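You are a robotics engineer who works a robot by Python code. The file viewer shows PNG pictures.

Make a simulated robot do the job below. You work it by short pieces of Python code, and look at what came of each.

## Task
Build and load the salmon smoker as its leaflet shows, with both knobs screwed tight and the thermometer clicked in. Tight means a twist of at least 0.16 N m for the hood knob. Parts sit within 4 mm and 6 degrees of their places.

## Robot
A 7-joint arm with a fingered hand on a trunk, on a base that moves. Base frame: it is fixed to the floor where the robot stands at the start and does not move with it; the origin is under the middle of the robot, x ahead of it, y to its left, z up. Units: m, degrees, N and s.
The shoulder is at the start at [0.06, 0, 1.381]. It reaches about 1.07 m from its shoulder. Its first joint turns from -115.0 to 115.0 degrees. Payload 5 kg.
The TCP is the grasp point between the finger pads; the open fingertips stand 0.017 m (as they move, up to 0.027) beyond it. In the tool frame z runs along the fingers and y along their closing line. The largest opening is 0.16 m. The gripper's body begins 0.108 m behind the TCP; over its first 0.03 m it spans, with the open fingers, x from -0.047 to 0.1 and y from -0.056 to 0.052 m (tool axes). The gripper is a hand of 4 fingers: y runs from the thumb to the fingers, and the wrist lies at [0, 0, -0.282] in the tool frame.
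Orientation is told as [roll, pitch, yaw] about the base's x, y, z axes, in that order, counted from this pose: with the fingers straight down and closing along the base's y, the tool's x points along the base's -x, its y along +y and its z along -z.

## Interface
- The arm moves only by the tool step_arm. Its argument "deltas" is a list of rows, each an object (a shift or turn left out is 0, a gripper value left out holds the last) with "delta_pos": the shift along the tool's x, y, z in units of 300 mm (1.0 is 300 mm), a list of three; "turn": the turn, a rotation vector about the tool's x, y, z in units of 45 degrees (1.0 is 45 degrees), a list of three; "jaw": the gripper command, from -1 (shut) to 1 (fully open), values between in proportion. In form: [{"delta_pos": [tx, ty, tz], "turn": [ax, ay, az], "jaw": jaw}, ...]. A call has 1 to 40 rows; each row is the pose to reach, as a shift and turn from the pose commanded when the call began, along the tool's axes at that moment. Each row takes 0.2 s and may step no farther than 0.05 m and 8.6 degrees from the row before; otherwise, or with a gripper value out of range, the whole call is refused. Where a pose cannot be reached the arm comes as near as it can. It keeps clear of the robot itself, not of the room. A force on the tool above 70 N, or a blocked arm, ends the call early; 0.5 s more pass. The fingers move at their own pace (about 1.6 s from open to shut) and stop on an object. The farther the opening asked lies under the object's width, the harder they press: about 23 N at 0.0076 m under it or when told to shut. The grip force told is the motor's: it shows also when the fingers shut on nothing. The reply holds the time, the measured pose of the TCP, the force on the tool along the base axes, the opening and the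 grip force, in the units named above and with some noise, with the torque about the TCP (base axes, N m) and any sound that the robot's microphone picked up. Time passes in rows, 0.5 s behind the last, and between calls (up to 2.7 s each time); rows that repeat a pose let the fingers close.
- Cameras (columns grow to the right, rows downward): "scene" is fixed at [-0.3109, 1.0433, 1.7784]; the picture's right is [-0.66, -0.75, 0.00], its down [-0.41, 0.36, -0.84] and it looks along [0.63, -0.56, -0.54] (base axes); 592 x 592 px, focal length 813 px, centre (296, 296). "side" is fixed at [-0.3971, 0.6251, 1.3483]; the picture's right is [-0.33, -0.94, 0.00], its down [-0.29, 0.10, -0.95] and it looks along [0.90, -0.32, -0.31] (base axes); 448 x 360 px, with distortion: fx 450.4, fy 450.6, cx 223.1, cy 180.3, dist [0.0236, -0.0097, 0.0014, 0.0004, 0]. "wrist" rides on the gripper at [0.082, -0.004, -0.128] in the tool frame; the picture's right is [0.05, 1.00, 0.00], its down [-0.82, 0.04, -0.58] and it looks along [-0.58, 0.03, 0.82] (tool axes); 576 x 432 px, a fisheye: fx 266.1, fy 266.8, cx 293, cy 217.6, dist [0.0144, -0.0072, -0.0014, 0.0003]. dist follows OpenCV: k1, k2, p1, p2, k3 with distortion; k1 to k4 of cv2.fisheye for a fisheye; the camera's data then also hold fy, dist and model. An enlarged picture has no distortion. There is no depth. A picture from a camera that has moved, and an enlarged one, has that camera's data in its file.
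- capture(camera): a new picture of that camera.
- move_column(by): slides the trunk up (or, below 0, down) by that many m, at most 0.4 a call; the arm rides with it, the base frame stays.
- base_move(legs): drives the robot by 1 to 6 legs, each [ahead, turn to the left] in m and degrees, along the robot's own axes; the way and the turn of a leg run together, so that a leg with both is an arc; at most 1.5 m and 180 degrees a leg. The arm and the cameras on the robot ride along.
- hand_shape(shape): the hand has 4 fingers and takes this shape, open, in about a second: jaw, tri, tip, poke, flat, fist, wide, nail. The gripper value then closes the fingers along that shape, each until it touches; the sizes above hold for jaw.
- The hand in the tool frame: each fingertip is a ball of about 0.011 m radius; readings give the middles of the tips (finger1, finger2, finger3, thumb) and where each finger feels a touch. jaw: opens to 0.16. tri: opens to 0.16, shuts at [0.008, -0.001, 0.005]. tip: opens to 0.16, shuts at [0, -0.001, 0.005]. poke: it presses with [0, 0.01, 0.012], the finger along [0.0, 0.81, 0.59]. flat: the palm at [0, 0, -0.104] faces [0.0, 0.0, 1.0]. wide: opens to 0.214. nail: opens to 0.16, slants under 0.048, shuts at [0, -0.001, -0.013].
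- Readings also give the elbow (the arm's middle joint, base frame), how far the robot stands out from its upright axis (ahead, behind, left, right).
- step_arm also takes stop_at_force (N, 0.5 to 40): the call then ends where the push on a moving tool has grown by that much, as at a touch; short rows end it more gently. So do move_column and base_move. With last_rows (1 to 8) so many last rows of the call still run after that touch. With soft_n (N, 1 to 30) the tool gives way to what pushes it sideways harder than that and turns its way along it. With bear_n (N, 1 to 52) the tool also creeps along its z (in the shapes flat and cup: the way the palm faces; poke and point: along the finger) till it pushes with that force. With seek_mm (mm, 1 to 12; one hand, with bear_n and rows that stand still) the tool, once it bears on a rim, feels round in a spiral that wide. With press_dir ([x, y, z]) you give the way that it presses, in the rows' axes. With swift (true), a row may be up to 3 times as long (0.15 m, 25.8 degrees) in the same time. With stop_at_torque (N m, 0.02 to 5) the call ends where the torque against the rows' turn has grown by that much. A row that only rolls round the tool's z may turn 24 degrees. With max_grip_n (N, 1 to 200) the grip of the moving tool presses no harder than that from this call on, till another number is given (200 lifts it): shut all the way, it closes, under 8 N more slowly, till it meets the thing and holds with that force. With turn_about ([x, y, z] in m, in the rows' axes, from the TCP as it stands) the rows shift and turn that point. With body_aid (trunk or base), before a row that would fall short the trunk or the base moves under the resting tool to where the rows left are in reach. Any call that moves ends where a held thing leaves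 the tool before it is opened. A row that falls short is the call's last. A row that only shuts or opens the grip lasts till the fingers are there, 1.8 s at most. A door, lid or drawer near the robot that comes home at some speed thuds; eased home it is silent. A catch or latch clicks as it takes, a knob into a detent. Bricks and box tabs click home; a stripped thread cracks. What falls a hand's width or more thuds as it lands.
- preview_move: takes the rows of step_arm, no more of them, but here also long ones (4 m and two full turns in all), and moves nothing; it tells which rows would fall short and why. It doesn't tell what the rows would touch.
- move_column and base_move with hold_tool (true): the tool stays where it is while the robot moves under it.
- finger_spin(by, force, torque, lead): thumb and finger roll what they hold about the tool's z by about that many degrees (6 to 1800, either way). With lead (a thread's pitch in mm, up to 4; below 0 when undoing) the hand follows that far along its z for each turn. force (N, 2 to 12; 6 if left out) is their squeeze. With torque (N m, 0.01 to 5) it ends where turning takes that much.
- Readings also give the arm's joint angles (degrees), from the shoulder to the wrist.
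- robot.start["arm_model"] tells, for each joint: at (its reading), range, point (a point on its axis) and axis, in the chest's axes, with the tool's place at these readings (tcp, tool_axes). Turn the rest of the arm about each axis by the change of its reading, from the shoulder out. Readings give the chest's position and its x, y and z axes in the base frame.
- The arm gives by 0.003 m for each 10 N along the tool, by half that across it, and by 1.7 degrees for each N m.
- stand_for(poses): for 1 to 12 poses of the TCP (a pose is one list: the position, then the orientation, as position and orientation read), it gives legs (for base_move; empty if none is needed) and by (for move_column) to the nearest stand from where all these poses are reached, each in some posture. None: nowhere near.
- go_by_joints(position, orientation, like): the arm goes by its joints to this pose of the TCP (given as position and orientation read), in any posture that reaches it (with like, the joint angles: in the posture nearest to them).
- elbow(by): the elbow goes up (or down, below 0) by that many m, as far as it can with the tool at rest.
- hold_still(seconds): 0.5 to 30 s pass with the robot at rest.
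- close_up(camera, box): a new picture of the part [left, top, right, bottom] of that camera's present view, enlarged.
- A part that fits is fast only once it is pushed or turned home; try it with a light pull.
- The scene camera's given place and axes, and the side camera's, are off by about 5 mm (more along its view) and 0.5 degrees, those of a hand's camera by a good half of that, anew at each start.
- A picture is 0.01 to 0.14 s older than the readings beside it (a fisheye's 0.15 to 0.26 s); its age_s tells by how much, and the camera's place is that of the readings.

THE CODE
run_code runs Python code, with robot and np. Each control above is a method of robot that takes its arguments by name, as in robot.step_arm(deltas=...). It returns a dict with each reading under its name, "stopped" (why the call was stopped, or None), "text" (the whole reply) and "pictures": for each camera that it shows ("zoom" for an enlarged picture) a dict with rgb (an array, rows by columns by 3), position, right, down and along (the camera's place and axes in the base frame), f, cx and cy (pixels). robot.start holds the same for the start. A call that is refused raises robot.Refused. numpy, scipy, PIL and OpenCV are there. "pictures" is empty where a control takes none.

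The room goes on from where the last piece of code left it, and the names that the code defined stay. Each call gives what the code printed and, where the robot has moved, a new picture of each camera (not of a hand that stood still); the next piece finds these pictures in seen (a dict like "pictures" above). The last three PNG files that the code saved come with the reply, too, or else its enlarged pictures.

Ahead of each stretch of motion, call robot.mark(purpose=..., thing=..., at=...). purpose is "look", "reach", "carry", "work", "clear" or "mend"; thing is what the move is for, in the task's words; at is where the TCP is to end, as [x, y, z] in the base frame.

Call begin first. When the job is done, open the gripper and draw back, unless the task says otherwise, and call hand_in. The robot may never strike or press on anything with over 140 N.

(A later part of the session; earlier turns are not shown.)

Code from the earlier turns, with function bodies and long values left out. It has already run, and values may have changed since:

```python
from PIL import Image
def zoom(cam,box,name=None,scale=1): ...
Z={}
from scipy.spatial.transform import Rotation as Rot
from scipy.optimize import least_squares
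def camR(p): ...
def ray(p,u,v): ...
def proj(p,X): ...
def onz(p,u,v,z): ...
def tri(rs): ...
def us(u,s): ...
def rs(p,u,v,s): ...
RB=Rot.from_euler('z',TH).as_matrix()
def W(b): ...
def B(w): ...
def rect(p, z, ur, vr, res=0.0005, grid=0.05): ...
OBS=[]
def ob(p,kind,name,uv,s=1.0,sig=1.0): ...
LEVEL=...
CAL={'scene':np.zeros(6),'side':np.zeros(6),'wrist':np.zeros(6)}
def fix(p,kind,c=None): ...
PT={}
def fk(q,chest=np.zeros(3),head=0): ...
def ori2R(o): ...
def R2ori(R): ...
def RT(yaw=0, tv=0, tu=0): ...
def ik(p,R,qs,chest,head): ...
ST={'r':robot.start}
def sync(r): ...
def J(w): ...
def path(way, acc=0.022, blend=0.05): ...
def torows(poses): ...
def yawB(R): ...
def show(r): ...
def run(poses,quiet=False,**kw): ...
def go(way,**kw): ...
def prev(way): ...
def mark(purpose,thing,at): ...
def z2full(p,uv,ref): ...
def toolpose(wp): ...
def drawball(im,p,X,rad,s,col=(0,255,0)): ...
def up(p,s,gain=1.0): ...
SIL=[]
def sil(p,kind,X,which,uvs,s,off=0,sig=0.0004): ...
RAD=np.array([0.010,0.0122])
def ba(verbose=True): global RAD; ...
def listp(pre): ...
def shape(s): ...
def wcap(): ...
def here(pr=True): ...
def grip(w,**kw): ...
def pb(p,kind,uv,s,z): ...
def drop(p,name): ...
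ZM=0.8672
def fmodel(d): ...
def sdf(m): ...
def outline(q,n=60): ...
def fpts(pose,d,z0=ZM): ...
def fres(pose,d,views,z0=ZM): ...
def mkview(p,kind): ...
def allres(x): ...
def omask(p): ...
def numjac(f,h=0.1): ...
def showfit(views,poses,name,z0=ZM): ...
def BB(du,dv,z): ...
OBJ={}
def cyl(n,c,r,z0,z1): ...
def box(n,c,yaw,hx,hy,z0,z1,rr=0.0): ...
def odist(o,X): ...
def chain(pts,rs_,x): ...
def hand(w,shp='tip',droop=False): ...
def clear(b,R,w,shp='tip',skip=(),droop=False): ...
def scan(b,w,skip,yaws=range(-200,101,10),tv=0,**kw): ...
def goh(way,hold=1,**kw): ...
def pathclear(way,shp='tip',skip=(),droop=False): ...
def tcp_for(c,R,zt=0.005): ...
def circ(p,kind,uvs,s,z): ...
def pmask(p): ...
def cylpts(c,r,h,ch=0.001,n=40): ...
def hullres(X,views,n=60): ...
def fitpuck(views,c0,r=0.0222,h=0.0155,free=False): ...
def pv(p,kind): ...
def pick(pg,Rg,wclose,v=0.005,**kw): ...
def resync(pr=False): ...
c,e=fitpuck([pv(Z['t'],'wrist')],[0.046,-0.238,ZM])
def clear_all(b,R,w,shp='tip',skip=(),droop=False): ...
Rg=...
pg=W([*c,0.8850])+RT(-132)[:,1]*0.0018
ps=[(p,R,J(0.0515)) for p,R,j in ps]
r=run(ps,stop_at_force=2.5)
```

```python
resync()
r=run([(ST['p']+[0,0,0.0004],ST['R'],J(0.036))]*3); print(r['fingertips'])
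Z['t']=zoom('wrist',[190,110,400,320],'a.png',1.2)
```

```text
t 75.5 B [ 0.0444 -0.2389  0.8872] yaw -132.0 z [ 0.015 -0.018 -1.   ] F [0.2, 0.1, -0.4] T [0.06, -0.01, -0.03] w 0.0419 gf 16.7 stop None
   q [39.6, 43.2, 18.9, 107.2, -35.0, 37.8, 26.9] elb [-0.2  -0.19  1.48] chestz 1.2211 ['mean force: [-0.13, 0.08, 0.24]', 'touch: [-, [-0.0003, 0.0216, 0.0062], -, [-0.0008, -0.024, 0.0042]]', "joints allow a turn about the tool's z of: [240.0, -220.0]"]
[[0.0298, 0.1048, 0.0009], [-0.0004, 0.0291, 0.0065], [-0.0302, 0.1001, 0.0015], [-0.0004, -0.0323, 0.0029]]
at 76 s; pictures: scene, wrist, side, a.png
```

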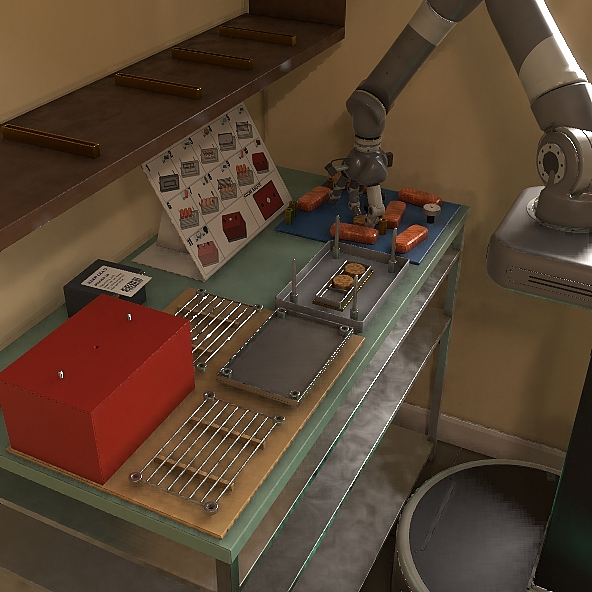

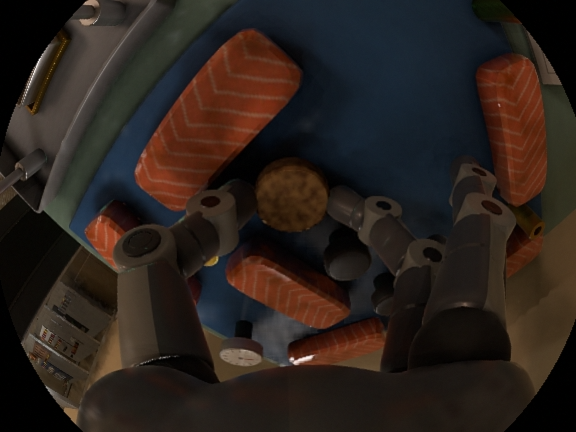

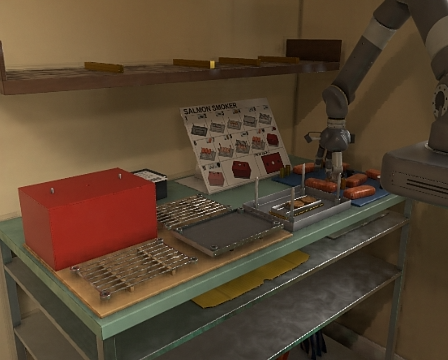

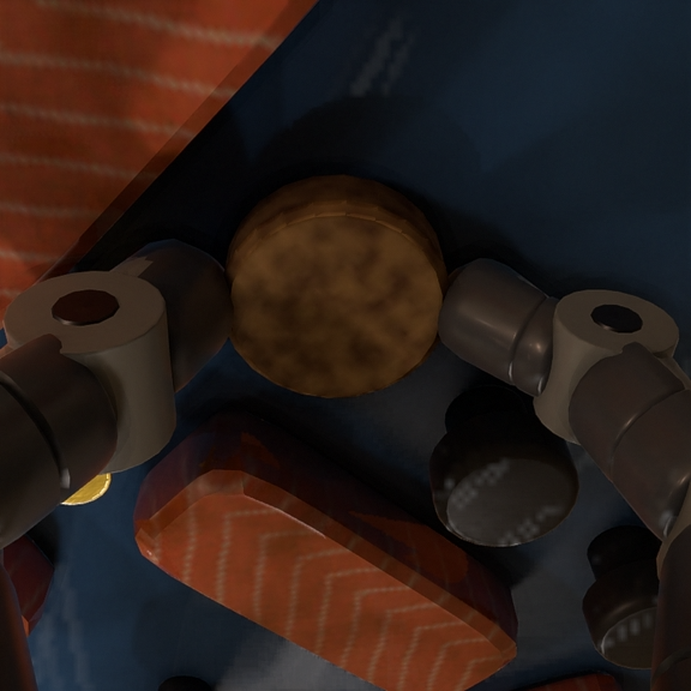

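```python
tp,tR,_=resync(True); b=B(tp)
c,e=fitpuck([pv(Z['t'],'wrist')],[*b[:2],ZM]); off=c-b[:2]; print('in hand',off,e)
offT=tR.T@(RB@np.r_[off,0]); Rp=Rot.from_euler('z',-18,degrees=True).as_matrix()@tR
tgt=B(W([-0.0213,0.0808,0])-Rp@offT)[:2]
mark('carry','wood puck',W([*tgt,0.898]))
way=[dict(p=W([b[0],b[1],0.935]),v=0.015,b=0.012),dict(p=W([0.035,-0.19,1.005]),b=0.04),dict(p=W([tgt[0],tgt[1]-0.005,1.012]),R=Rp,b=0.03),dict(p=W([*tgt,0.910]),v=0.035)]
pathclear(way,droop=True)
r=goh(way); tp,tR,_=resync(True); b=B(tp)
Z['t']=zoom('wrist',[170,90,420,340],'a.png',1.6)
print('held',fitpuck([pv(Z['t'],'wrist')],[b[0],b[1],b[2]-0.0199]),b,tgt)
```

```text
actual B [ 0.0442 -0.2393  0.8882] yaw -132.00 z [ 0.0119 -0.0176 -0.9998]  cmd [ 0.0442 -0.239   0.8877]
in hand [-0.0013 -0.    ] 0.7767130648393681
path clearance 9.5 mm sp4 row 0
t 79.2 B [-0.0199  0.0798  0.9099] yaw -150.0 z [ 0.008 -0.017 -1.   ] F [-0.3, -1.0, -0.3] T [-0.03, -0.01, -0.02] w 0.0414 gf 16.9 stop None
   q [3.9, 31.4, 20.1, 126.8, -34.6, 29.6, 89.3] elb [-0.2  -0.02  1.53] chestz 1.2212 ['touch: [-, [0.0003, 0.0218, 0.0066], -, [0.0002, -0.0238, 0.0034]]', "joints allow a turn about the tool's z of: [200.0, -280.0]"]
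actual B [-0.0211  0.0802  0.9108] yaw -149.91 z [ 0.0071 -0.0159 -0.9998]  cmd [-0.02    0.0804  0.91  ]
held (array([-0.0214,  0.0807]), np.float64(0.8071522809974709)) [-0.0206  0.08    0.9104] [-0.02    0.0804]
at 79 s; pictures: scene, wrist, side, a.png
```

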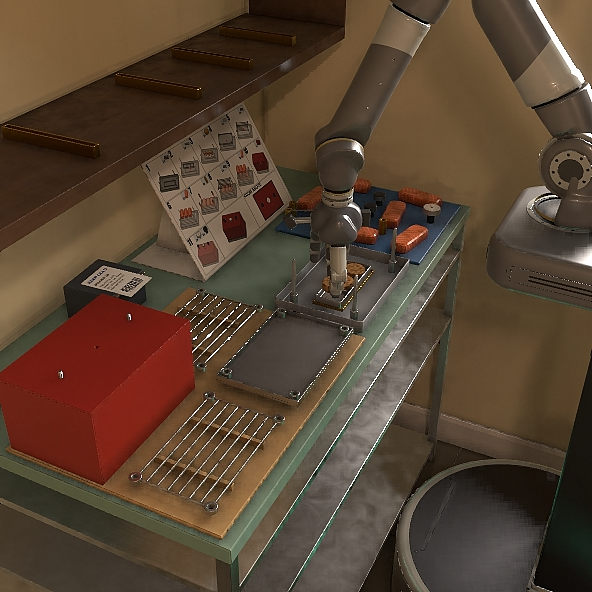

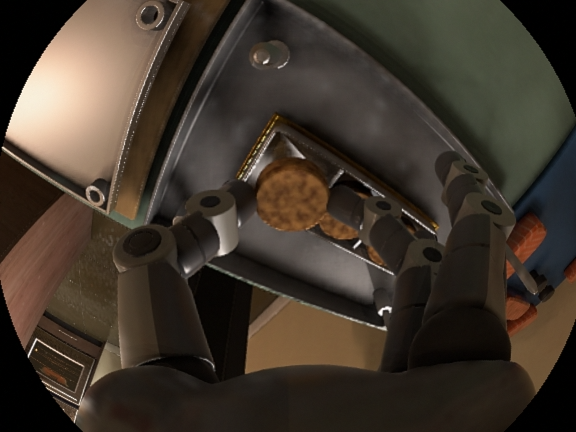

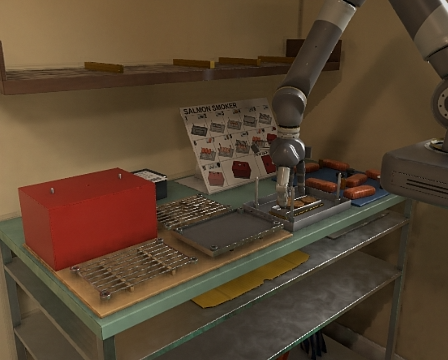

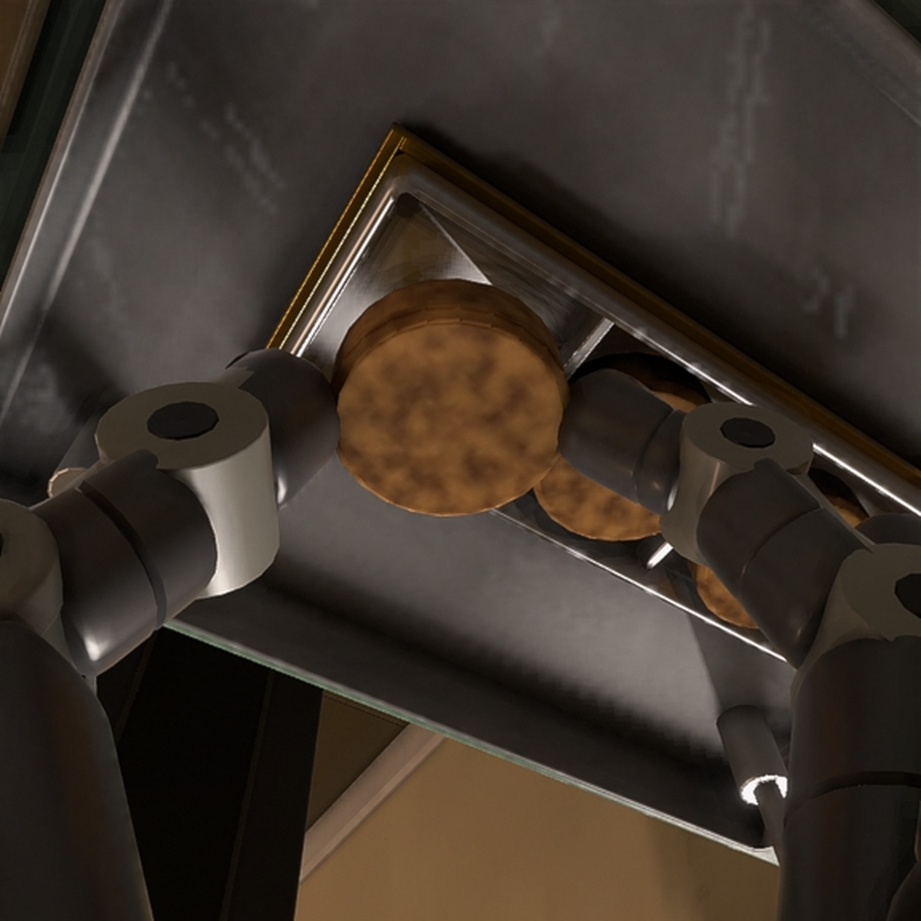

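```python
Z['w12a']=zoom('wrist',[230,20,310,90]); Z['w12b']=zoom('wrist',[120,0,200,50]); Z['w12c']=zoom('wrist',[65,160,135,225])
Image.fromarray(np.hstack([up(Z[k],1,1.2) for k in ('w12a','w12b','w12c')])).save('c.png')
r=go([dict(p=W([b[0]+0.0002,b[1]+0.0002,0.890]),v=0.004)],stop_at_force=3)
tp,tR,_=resync(True); b=B(tp)
mark('clear','wood puck',W([b[0],b[1],1.0]))
r=run([(ST['p']+[0,0,0.0005],ST['R'],J(0.053))]*2,quiet=True)
way=[dict(p=W([b[0],b[1],1.0]),b=0.012),dict(p=W([b[0],b[1]+0.02,1.012]),R=RT(-135))]
if pathclear(way)>0.002:
    r=goh(way,hold=2); here()
    Z['t']=zoom('wrist',[230,70,450,240])
    Image.fromarray(np.clip(rect(fix(Z['t'],'wrist'),0.881,(-0.07,0.03),(-0.08,0.13),0.0002,0.01)*1.5,0,255).astype(np.uint8)).save('a.png')
    Z['t2']=zoom('scene',[295,230,393,328],'b.png',1.5)
```

```text
t 80.6 B [-0.021   0.0804  0.9008] yaw -149.9 z [ 0.008 -0.014 -1.   ] F [0.1, -0.6, 1.6] T [0.02, 0.05, 0.0] w 0.0414 gf 16.1 stop stopped in row 5: the force on the tool changed by as much as was asked; the commanded pose now lies on the row's line, as far along as the tool got
   q [3.0, 32.7, 19.0, 126.6, -35.0, 28.2, 90.4] elb [-0.19 -0.02  1.53] chestz 1.2212 ['touch: [-, [0.0002, 0.022, 0.0056], -, [-0.0004, -0.0248, 0.0048]]', "joints allow a turn about the tool's z of: [190.0, -280.0]", "stopped in row 5: the force on the tool changed by as much as was asked; the commanded pose now lies on the row's line, as far along as the tool got"]
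actual B [-0.0214  0.0814  0.8999] yaw -149.95 z [ 0.0068 -0.0151 -0.9999]  cmd [-0.021   0.0804  0.9008]
path clearance 11.4 mm tipNL row 0
t 84.3 B [-0.0201  0.1003  1.0128] yaw -135.2 z [-0.    -0.005 -1.   ] F [0.3, 0.9, 0.0] T [-0.01, -0.02, 0.01] w 0.0531 gf 0.1 stop None
   q [11.3, 19.7, 30.7, 124.7, -28.1, 45.7, 62.8] elb [-0.27 -0.02  1.57] chestz 1.2212 ['mean force: [0.2, -0.22, -0.2]', "joints allow a turn about the tool's z of: [120.0, -260.0]"]
actual B [-0.0207  0.1018  1.0112] yaw -135.28 z [-0.0012 -0.006  -1.    ]  cmd [-0.0212  0.101   1.012 ]
at 84 s; pictures: scene, wrist, side, c.png, a.png, b.png
```

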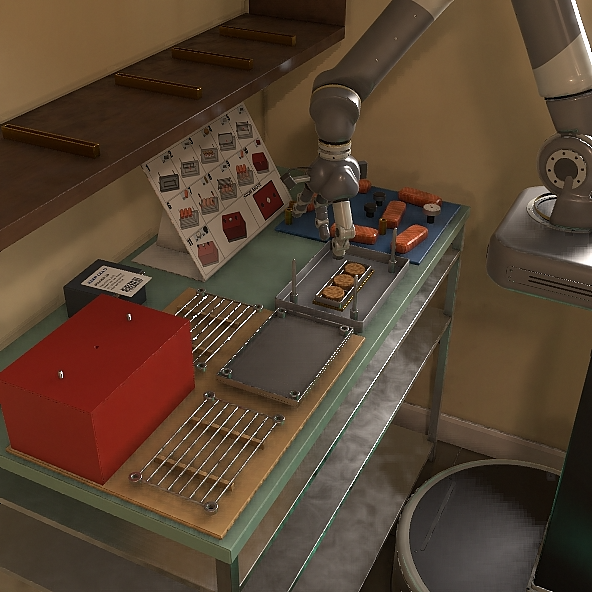

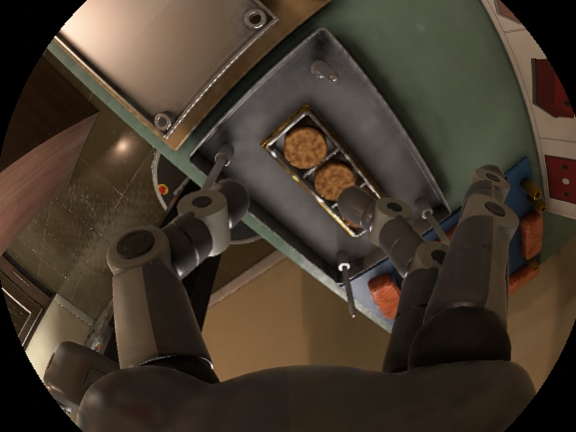

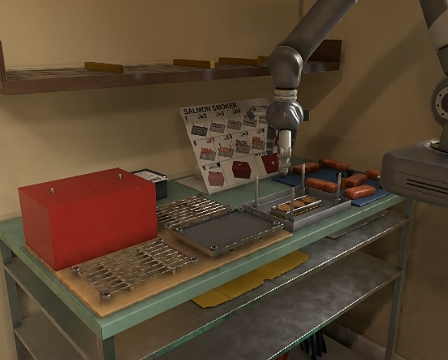

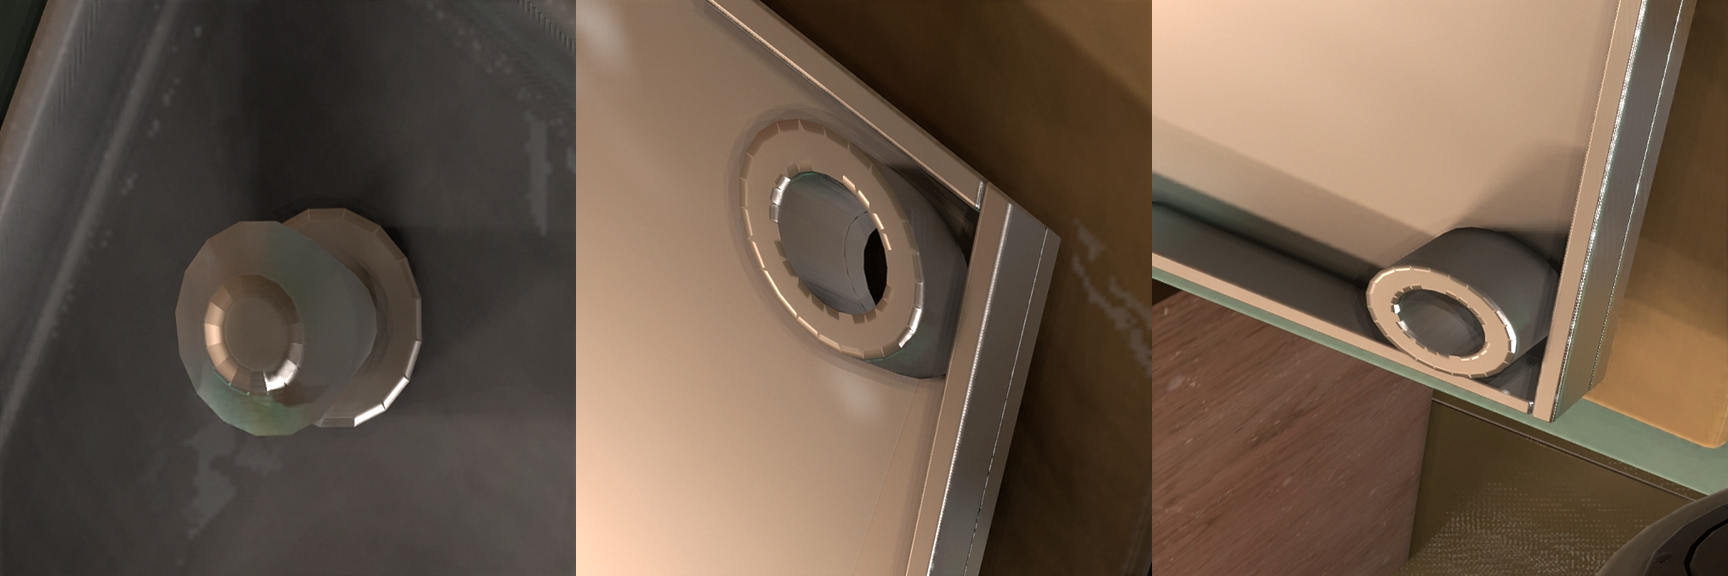

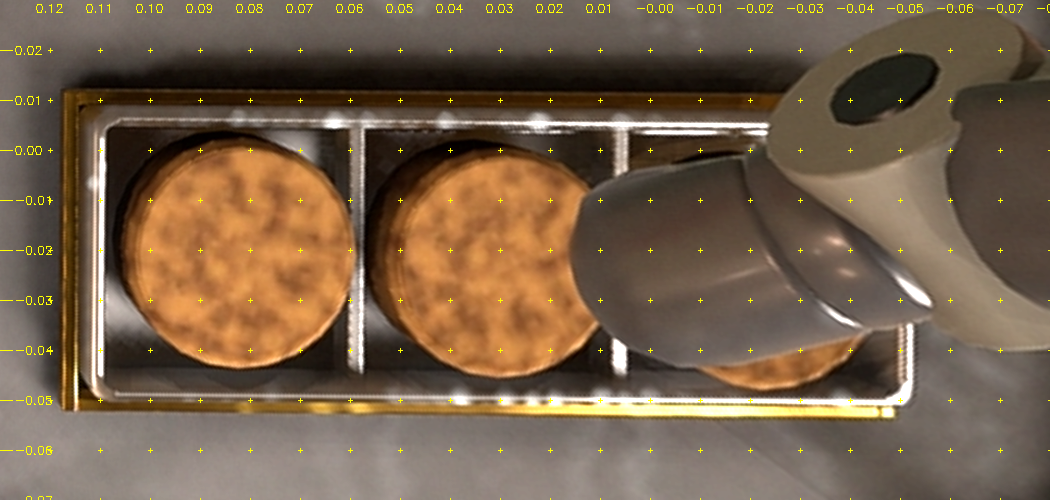

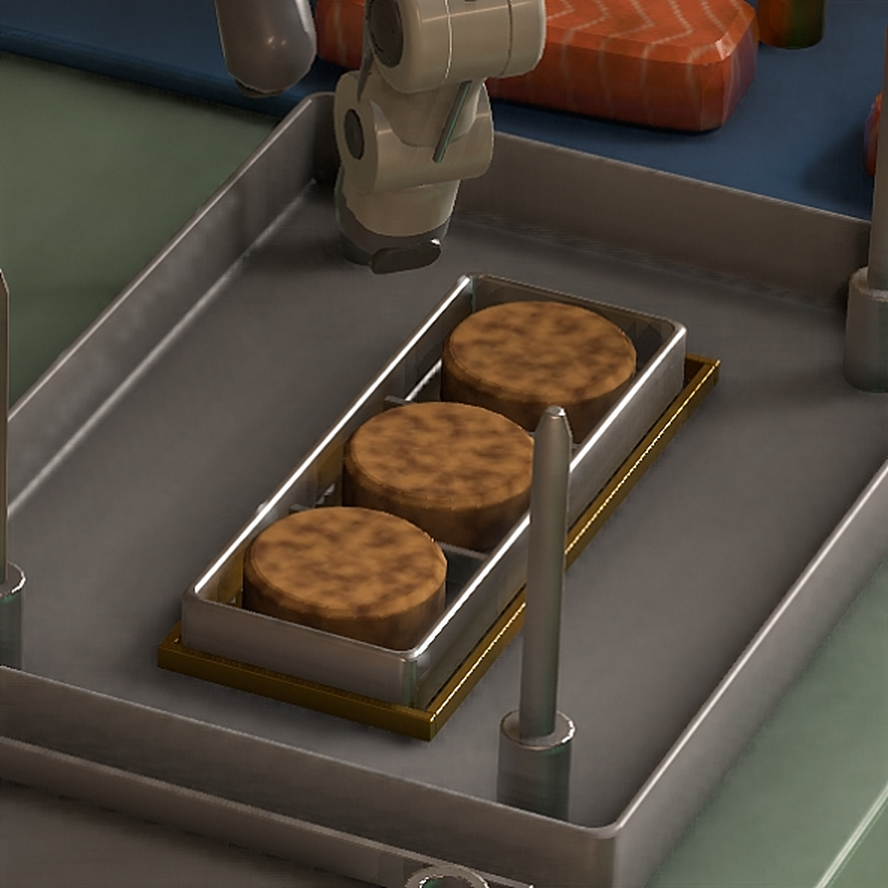

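```python
Z['w13a']=zoom('wrist',[225,0,285,45]); Z['w13b']=zoom('wrist',[135,95,195,145]); Z['w13c']=zoom('wrist',[300,45,360,95])
Z['w13d']=zoom('wrist',[320,275,380,335]); 
Z['d_sc']=zoom('scene',[212,290,362,440],'b.png',2); Z['d_si']=zoom('side',[172,192,292,288],'c.png',2.6)
Image.fromarray(np.vstack([np.hstack([up(Z[k],1,1.2) for k in ks]) for ks in (('w13a','w13b'),('w13c','w13d'))])).save('a.png')
```

```text
at 84 s; pictures: b.png, c.png, a.png
```

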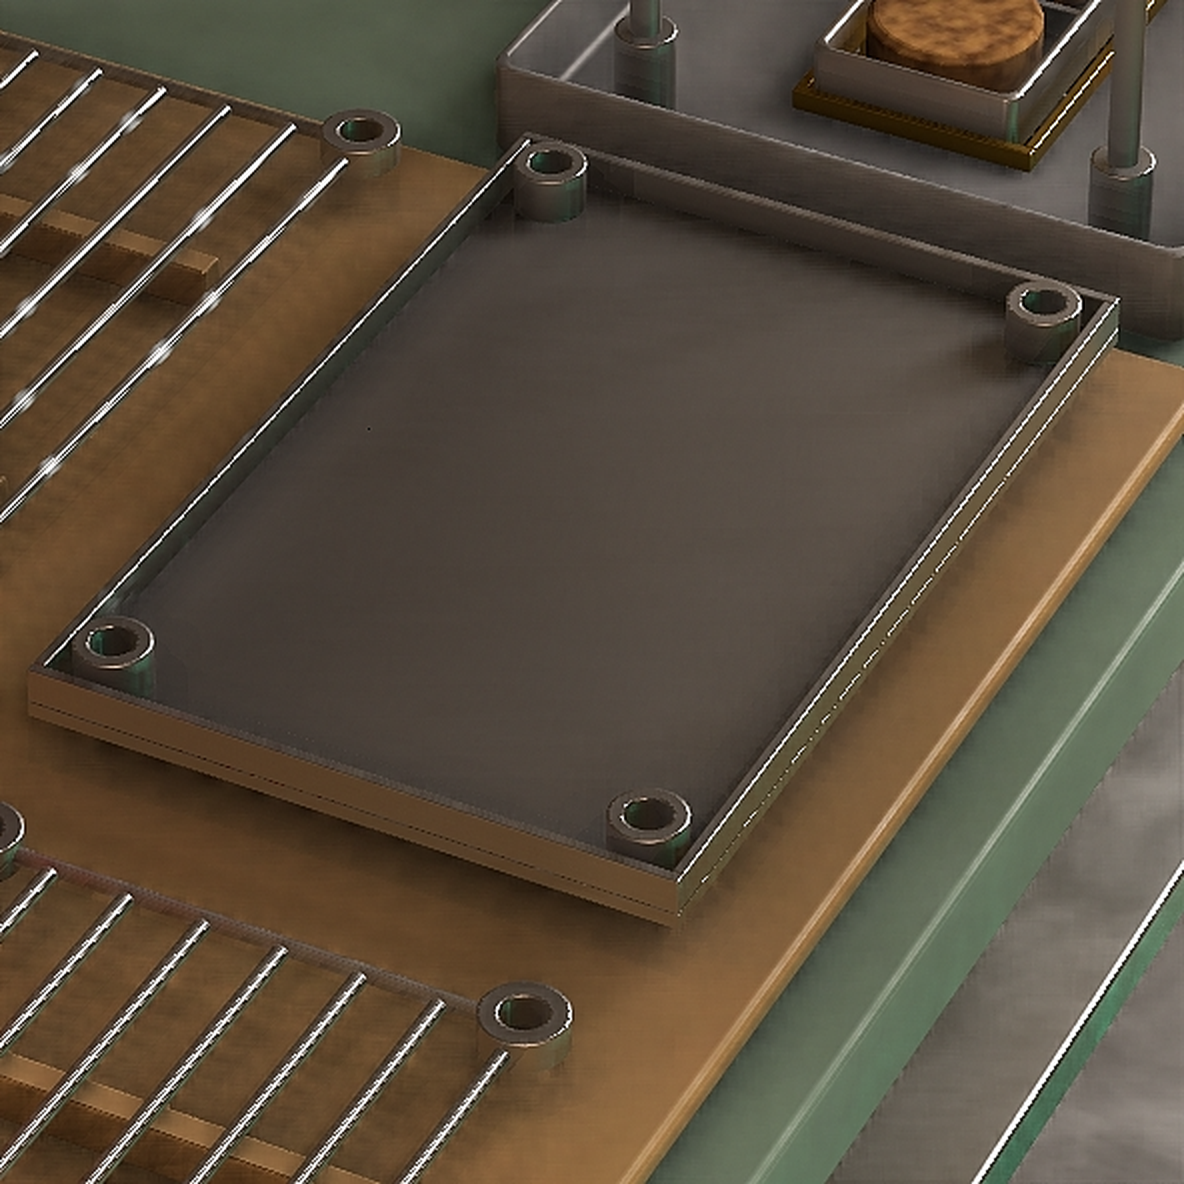

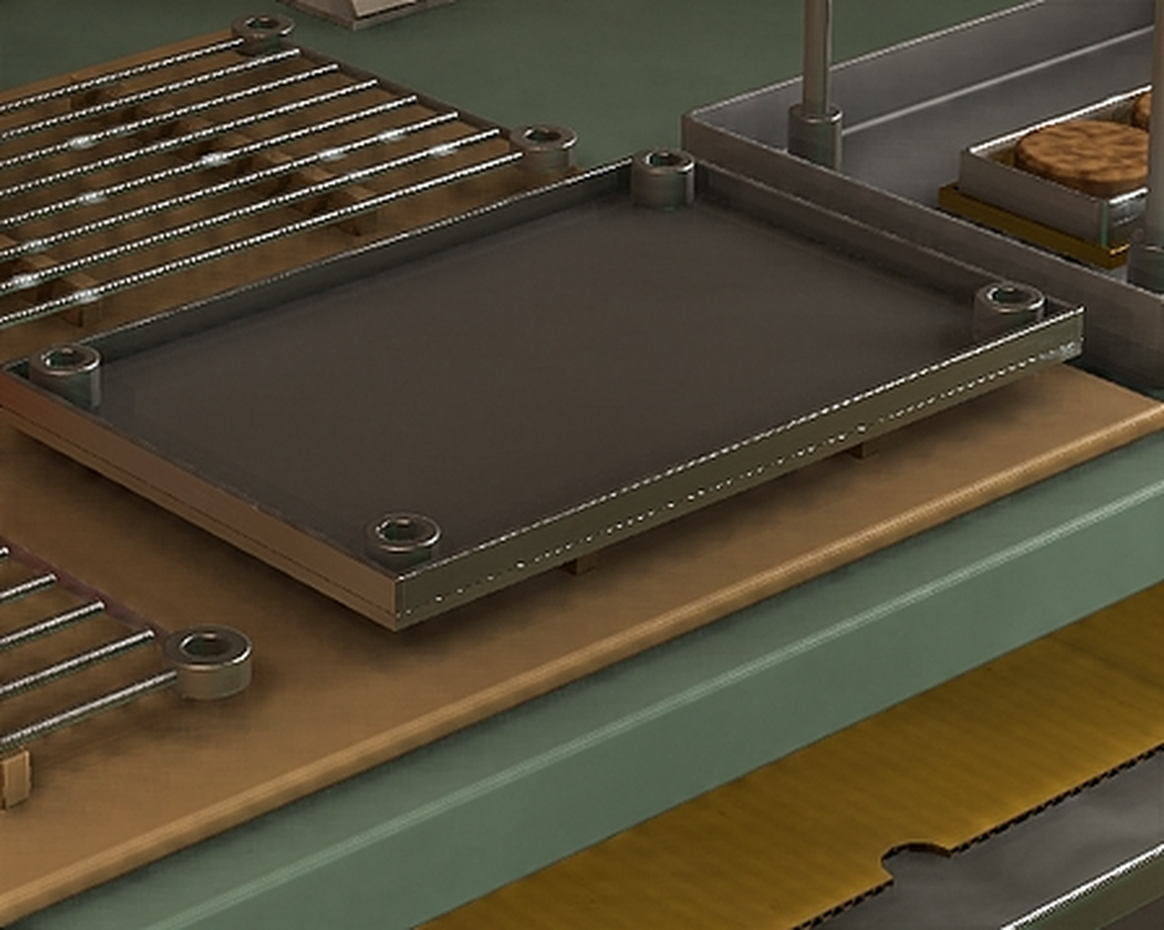

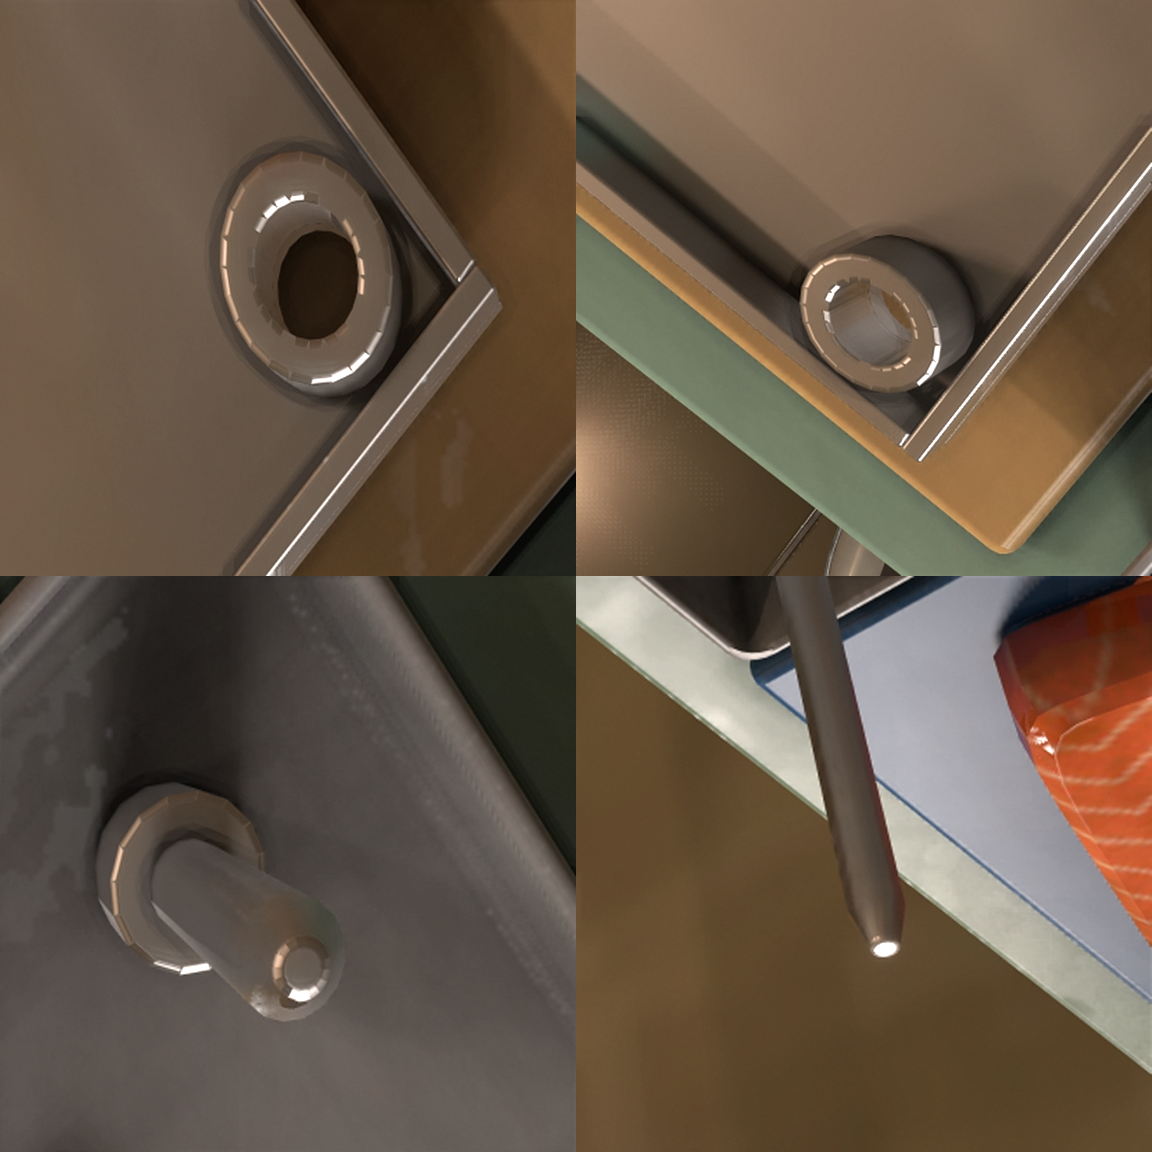

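```python
ob(Z['w12a'],'wrist','tipFL',(254,334),1,2.5); ob(Z['w12b'],'wrist','dFR',(255,241),1,2); ob(Z['w12c'],'wrist','dNR',(289,322),1,2)
ob(Z['w13a'],'wrist','dFR',(306,270),1,2); ob(Z['w13b'],'wrist','dNR',(294,323),1,2); ob(Z['w13c'],'wrist','tipFL',(303,393),1,2); ob(Z['w13d'],'wrist','tipNR',(309,373),1,2)
for k,uv in {'dFR':(555,160),'dNR':(1044,300),'dFL':(114,641),'dNL':(650,815),'r2NR':(361,130),'r1NR':(525,1011),'dcNL':(680,878),'dcFL':(29,671),'dcNLb':(678,927),'dcNR':(1120,299),'dcFR':(528,133)}.items(): ob(Z['d_sc'],'scene',k,uv,2,0.6)
for k,uv in {'dFR':(664,160),'dNR':(1010,295),'dFL':(67,359),'dNL':(404,530),'r2NR':(543,135),'r2FR':(263,24),'r1NR':(208,644),'dcNL':(397,579),'dcNLb':(397,631),'dcNR':(1083,307)}.items(): ob(Z['d_si'],'side',k,uv,2.6,0.6)
LEVEL[4].append('dNR'); LEVEL.append(['dcNL','dcFL','dcNR'])
WOFF={}
def vkey(p): return tuple(np.round(p['position'],4))
def ba(verbose=True):
    global RAD
    cnt={}
    for o in OBS: cnt.setdefault(o[2],set()).add(vkey(o[0]))
    names=sorted(n for n in cnt if len(cnt[n])>1); idx={n:i for i,n in enumerate(names)}
    for n in names:
        if n not in PT: PT[n]=tri([ray(fix(o[0],o[1]),o[3],o[4]) for o in OBS if o[2]==n])[0]
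    kinds=['scene','side','wrist']; os_=[o for o in OBS if o[2] in idx]
    vk=sorted({vkey(o[0]) for o in os_ if o[1]=='wrist'}|{vkey(s[0]) for s in SIL if s[1]=='wrist'}); vi={k:i+1 for i,k in enumerate(vk)}; nv=len(vk)
    K=np.array([kinds.index(o[1]) for o in os_]); Vv=np.array([vi.get(vkey(o[0]),0) if o[1]=='wrist' else 0 for o in os_]); I=np.array([idx[o[2]] for o in os_])
    Rc=np.array([camR(o[0]) for o in os_]); Pc=np.array([o[0]['position'] for o in os_]); uv=np.array([[(o[3]-o[0]['cx'])/o[0]['f'],(o[4]-o[0]['cy'])/o[0]['f']] for o in os_]); F=np.array([o[0]['f'] for o in os_]); SG=np.array([o[5] for o in os_])
    assert all('model' not in o[0] for o in os_)
    sK=np.array([kinds.index(s[1]) for s in SIL]); sD=np.array([camR(s[0]).T@ray(s[0],s[4],s[5])[1] for s in SIL]); sC=np.array([camR(s[0]).T@(s[2]-s[0]['position']) for s in SIL]); sW=np.array([s[3] for s in SIL]); sS=np.array([s[6] for s in SIL])
    LV=[np.array([idx[n] for n in g if n in idx]) for g in LEVEL]; pri=np.concatenate([np.array([.005,.005,.008,.009,.009,.009])*(0.55 if k==2 else 1) for k in range(3)])
    def res(x,det=False):
        C=x[:18].reshape(3,6); Wv=np.vstack([np.zeros(6),x[20:20+6*nv].reshape(-1,6)]); X=x[20+6*nv:].reshape(-1,3)
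        T=C[K]+Wv[Vv]; c=Rot.from_rotvec(T[:,3:]).inv().apply(np.einsum('nji,nj->ni',Rc,X[I]-Pc)-T[:,:3])
        e=(c[:,:2]/c[:,2:]-uv)*F[:,None]
        se=(np.linalg.norm(np.cross(sC-C[sK,:3],Rot.from_rotvec(C[sK,3:]).apply(sD)),axis=1)-x[18+sW])/np.where(sK==2,sS,sS*3)
        if det: return e,se,Wv
        return np.concatenate([(e/SG[:,None]).ravel(),se,(x[18:20]-[0.010,0.012])/0.0005,x[:18]/pri,(Wv[1:]/[.0006,.0006,.0006,.0015,.0015,.0015]).ravel()]+[(X[g,2]-X[g,2].mean())/0.0003 for g in LV if len(g)>1])
    x0=np.concatenate([CAL[k] for k in kinds]+[RAD,np.zeros(6*nv)]+[PT[n] for n in names])
    r=least_squares(res,x0,loss='soft_l1',f_scale=2.0,x_scale=0.001,max_nfev=30)
    for i,k in enumerate(kinds): CAL[k]=r.x[6*i:6*i+6]
    RAD=r.x[18:20]
    for n in names: PT[n]=r.x[20+6*nv:].reshape(-1,3)[idx[n]]
    e,se,Wv=res(r.x,True)
    for k in vk: WOFF[k]=Wv[vi[k]]
    if verbose:
        print({k:(np.round(v[:3]*1000,1),np.round(np.degrees(v[3:]),2)) for k,v in CAL.items()},RAD)
        print('rms',np.sqrt(np.mean((e/SG[:,None])**2)).round(2),[(o[1],o[2],np.round(ee,1)) for o,ee in zip(os_,e) if np.linalg.norm(ee)>3*o[5]],'view offs mm',np.abs(Wv[:,:3]).max(1).round(4)*1000)
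ba(); listp(('ti','dF','dN','dc','r1','r2','hN','hF','ho','st','bo','sh'))
for a,b_ in [('tipFL','tipFR'),('tipNL','tipNR'),('tipFL','tipNL'),('dFL','dFR'),('dNL','dNR'),('dFR','dNR'),('dcNL','dcFL'),('r1FL','r1FR'),('r1FL','r1NL')]:
    d=B(PT[a])-B(PT[b_]); print(a,b_,np.linalg.norm(d).round(4),np.degrees(np.arctan2(d[1],d[0])).round(2))
```

```text
{'scene': (array([ 3.1, -1.1,  4.7]), array([-0.12,  0.24, -0.27])), 'side': (array([-0.3, -2. , -3.1]), array([ 0.28,  0.12, -0.19])), 'wrist': (array([-0.6, -0.9, -0.8]), array([-0.15, -0.04,  0.32]))} [0.0103 0.0126]
rms 0.51 [] view offs mm [0.  1.2 0.3 1.  1.1 0.3 0.7]
boardNL [-0.1265  0.7172  0.8679]
botNL [-0.1179  0.1615  0.8621]
dFL [0.0356 0.4183 0.8957]
dFR [0.0341 0.2063 0.8958]
dNL [-0.0964  0.4194  0.8958]
dcFL [0.0487 0.4329 0.893 ]
dcNL [-0.1098  0.4326  0.8931]
dcNLb [-0.1096  0.4327  0.8797]
hFLb [0.2608 0.711  0.8682]
hFR [0.2581 0.4524 1.0118]
hNL [0.0801 0.7111 1.0117]
hNLb [0.0812 0.7112 0.8696]
hNR [0.0799 0.4538 1.0118]
hole [0.1713 0.5814 1.0118]
r1FL [0.0378 0.6888 0.8862]
r1FR [0.037  0.4755 0.8862]
r1NL [-0.0945  0.6898  0.8862]
r1NR [-0.0959  0.4774  0.8862]
r2FR [0.2208 0.2023 0.8861]
r2NL [0.0915 0.4137 0.8861]
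r2NR [0.0897 0.2022 0.8862]
shB [ 0.2052 -0.4733  1.2303]
shT [ 0.2044 -0.4705  1.2588]
studL [0.1707 0.6666 1.0235]
studR [0.1697 0.4966 1.0235]
tipFL [0.0438 0.1333 0.969 ]
tipFR [ 0.0424 -0.0786  0.9692]
tipNL [-0.0881  0.1339  0.969 ]
tipNR [-0.0895 -0.0779  0.9693]
dNR [-0.0974  0.2071  0.8958]
dcNR [-0.112   0.1948  0.8931]
tipFL tipFR 0.212 89.62
tipNL tipNR 0.2118 89.64
tipFL tipNL 0.1319 -0.25
dFL dFR 0.212 89.61
dNL dNR 0.2123 89.74
dFR dNR 0.1315 -0.35
dcNL dcFL 0.1585 -179.9
r1FL r1FR 0.2133 89.78
r1FL r1NL 0.1323 -0.44
at 84 s; pictures: none, as the robot has not moved
```

```python
BC=np.mean([B(PT[k]) for k in ('tipFL','tipFR','tipNL','tipNR')],0); BYAW=-0.33
DC=np.mean([B(PT[k]) for k in ('dFL','dFR','dNL','dNR')],0); print(BC,DC)
def JW(w): return float(np.clip(w/0.107-1,-1,1))
Rg=RT(-90+BYAW); pg=W([DC[0],DC[1],0.893])
mark('reach','drip tray',pg)
resync(); shape('wide')
r=goh([dict(p=W([DC[0],DC[1]-0.02,1.0]),R=Rg,jaw=JW(0.182),b=0.06),dict(p=pg+[0,0,0.03],v=0.03)]); print(r['fingertips']); here()
Z['t']=zoom('wrist',[100,0,480,300],'a.png',2)
```

```text
[-0.0228  0.0277  0.9691] [-0.031   0.3128  0.8958]
None 0.1719 [[0.0304, 0.1193, -0.0115], [-0.0005, 0.1146, -0.0095], [-0.03, 0.1198, -0.0113], [0.0001, -0.1161, -0.0124]]
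t 88.0 B [-0.0316  0.3119  0.9243] yaw -90.0 z [ 0.005  0.007 -1.   ] F [0.7, 0.3, 0.6] T [0.01, -0.03, 0.04] w 0.1793 gf 0.0 stop None
   q [-12.4, 41.4, 34.0, 110.2, -47.7, 45.2, 55.5] elb [-0.16  0.07  1.49] chestz 1.2209 ["joints allow a turn about the tool's z of: [230.0, -240.0]"]
[[0.0305, 0.1003, -0.0016], [0.0003, 0.1022, 0.0001], [-0.0299, 0.1008, -0.0003], [0.0002, -0.1033, -0.003]]
actual B [-0.0312  0.3125  0.9237] yaw -90.00 z [ 0.0044  0.0039 -1.    ]  cmd [-0.031   0.3128  0.923 ]
at 88 s; pictures: scene, wrist, side, a.png
```

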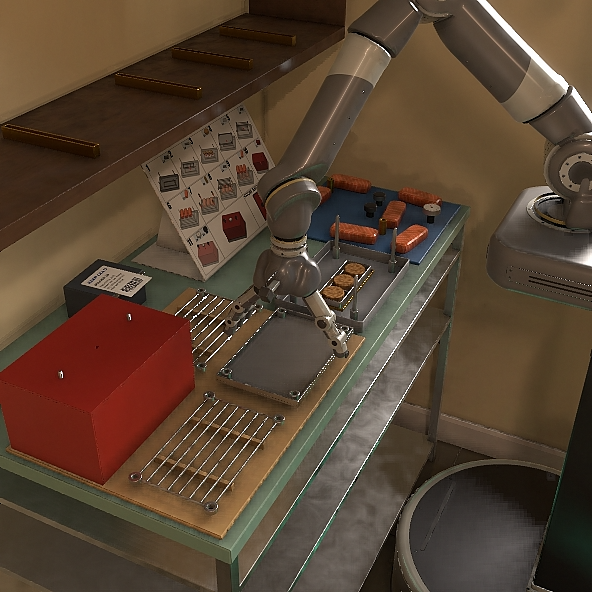

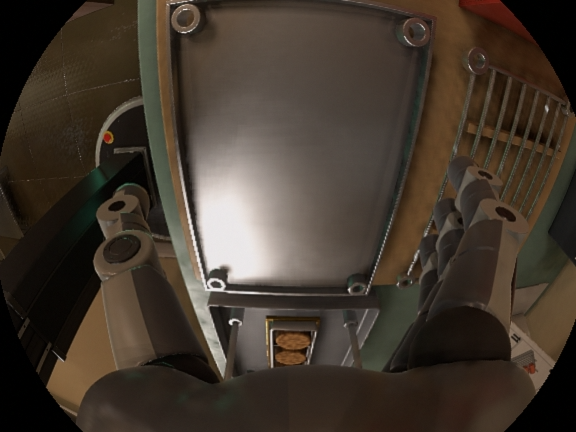

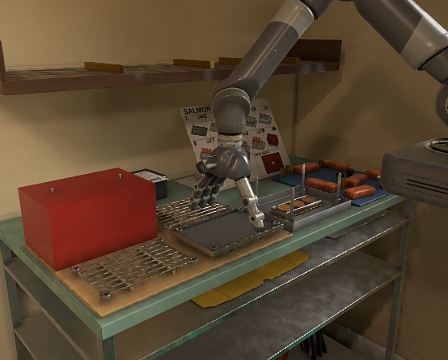

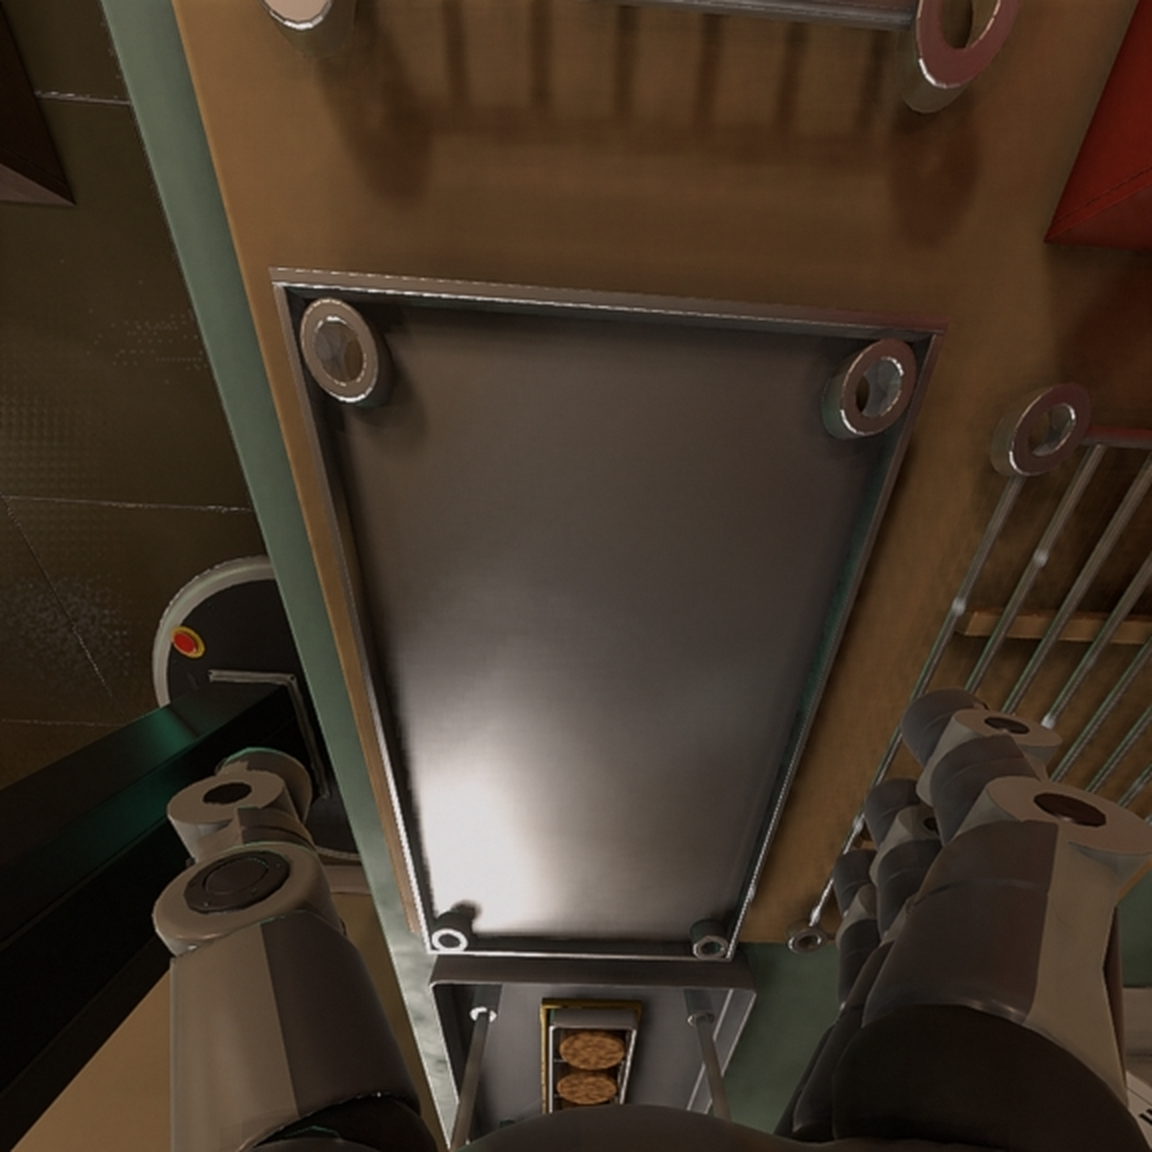

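```python
Z['w14']=Z['t']
for k,uv in {'dNL':(338,349),'dFL':(876,387),'dNR':(450,939),'dFR':(710,946),'r2NL':(1048,427),'r2NR':(808,940)}.items(): ob(Z['w14'],'wrist',k,uv,2,0.6)
ba(); BC=np.mean([B(PT[k]) for k in ('tipFL','tipFR','tipNL','tipNR')],0); DC=np.mean([B(PT[k]) for k in ('dFL','dFR','dNL','dNR')],0); print(BC,DC)
resync()
r=go([dict(p=W([DC[0]+0.0005,DC[1],0.891]),R=Rg,v=0.005)],stop_at_force=4)
if not r['stopped']:
    r=run([(ST['p'],ST['R'],JW(0.148))]*3); print(r['fingertips']); here()
    Z['t']=zoom('wrist',[100,0,480,330],'a.png',2)
    Z['t2']=zoom('side',[172,180,292,276],'c.png',2.4)
```

```text
{'scene': (array([ 3.9, -0.7,  4.8]), array([-0.11,  0.22, -0.3 ])), 'side': (array([ 0.3, -1.9, -3.2]), array([ 0.28,  0.1 , -0.22])), 'wrist': (array([-0.6, -0.9, -0.8]), array([-0.16, -0.04,  0.31]))} [0.0103 0.0125]
rms 0.51 [] view offs mm [0.  0.3 1.2 0.4 1.  1.1 0.3 0.7]
[-0.0229  0.0276  0.9691] [-0.0313  0.3128  0.8957]
t 89.9 B [-0.0287  0.3144  0.8913] yaw -90.7 z [-0.002  0.002 -1.   ] F [1.0, -0.1, -0.1] T [0.02, -0.01, -0.01] w 0.1792 gf 0.2 stop None
   q [-14.5, 45.3, 31.3, 108.7, -48.9, 42.7, 57.8] elb [-0.15  0.08  1.47] chestz 1.2209 ["joints allow a turn about the tool's z of: [220.0, -240.0]"]
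t 91.8 B [-0.0291  0.3142  0.8917] yaw -90.5 z [-0.009 -0.002 -1.   ] F [-0.5, -0.2, 1.1] T [-0.09, 0.3, 0.03] w 0.151 gf 9.3 stop None
   q [-14.4, 45.5, 31.5, 108.4, -48.7, 43.4, 57.2] elb [-0.14  0.08  1.47] chestz 1.2209 ['mean force: [0.78, 0.35, 0.9]', 'touch: [[0.0307, 0.0743, 0.005], [-0.0003, 0.0738, 0.0055], [-0.0298, 0.0736, 0.0066], [0.0004, -0.0863, -0.0007]]', "joints allow a turn about the tool's z of: [220.0, -240.0]"]
[[0.03, 0.0826, 0.0064], [0.0001, 0.0814, 0.0058], [-0.031, 0.0819, 0.0064], [-0.0006, -0.0982, 0.0015]]
actual B [-0.0302  0.3138  0.8909] yaw -90.47 z [-0.0103 -0.0038 -0.9999]  cmd [-0.0308  0.3128  0.891 ]
at 92 s; pictures: scene, wrist, side, a.png, c.png
```

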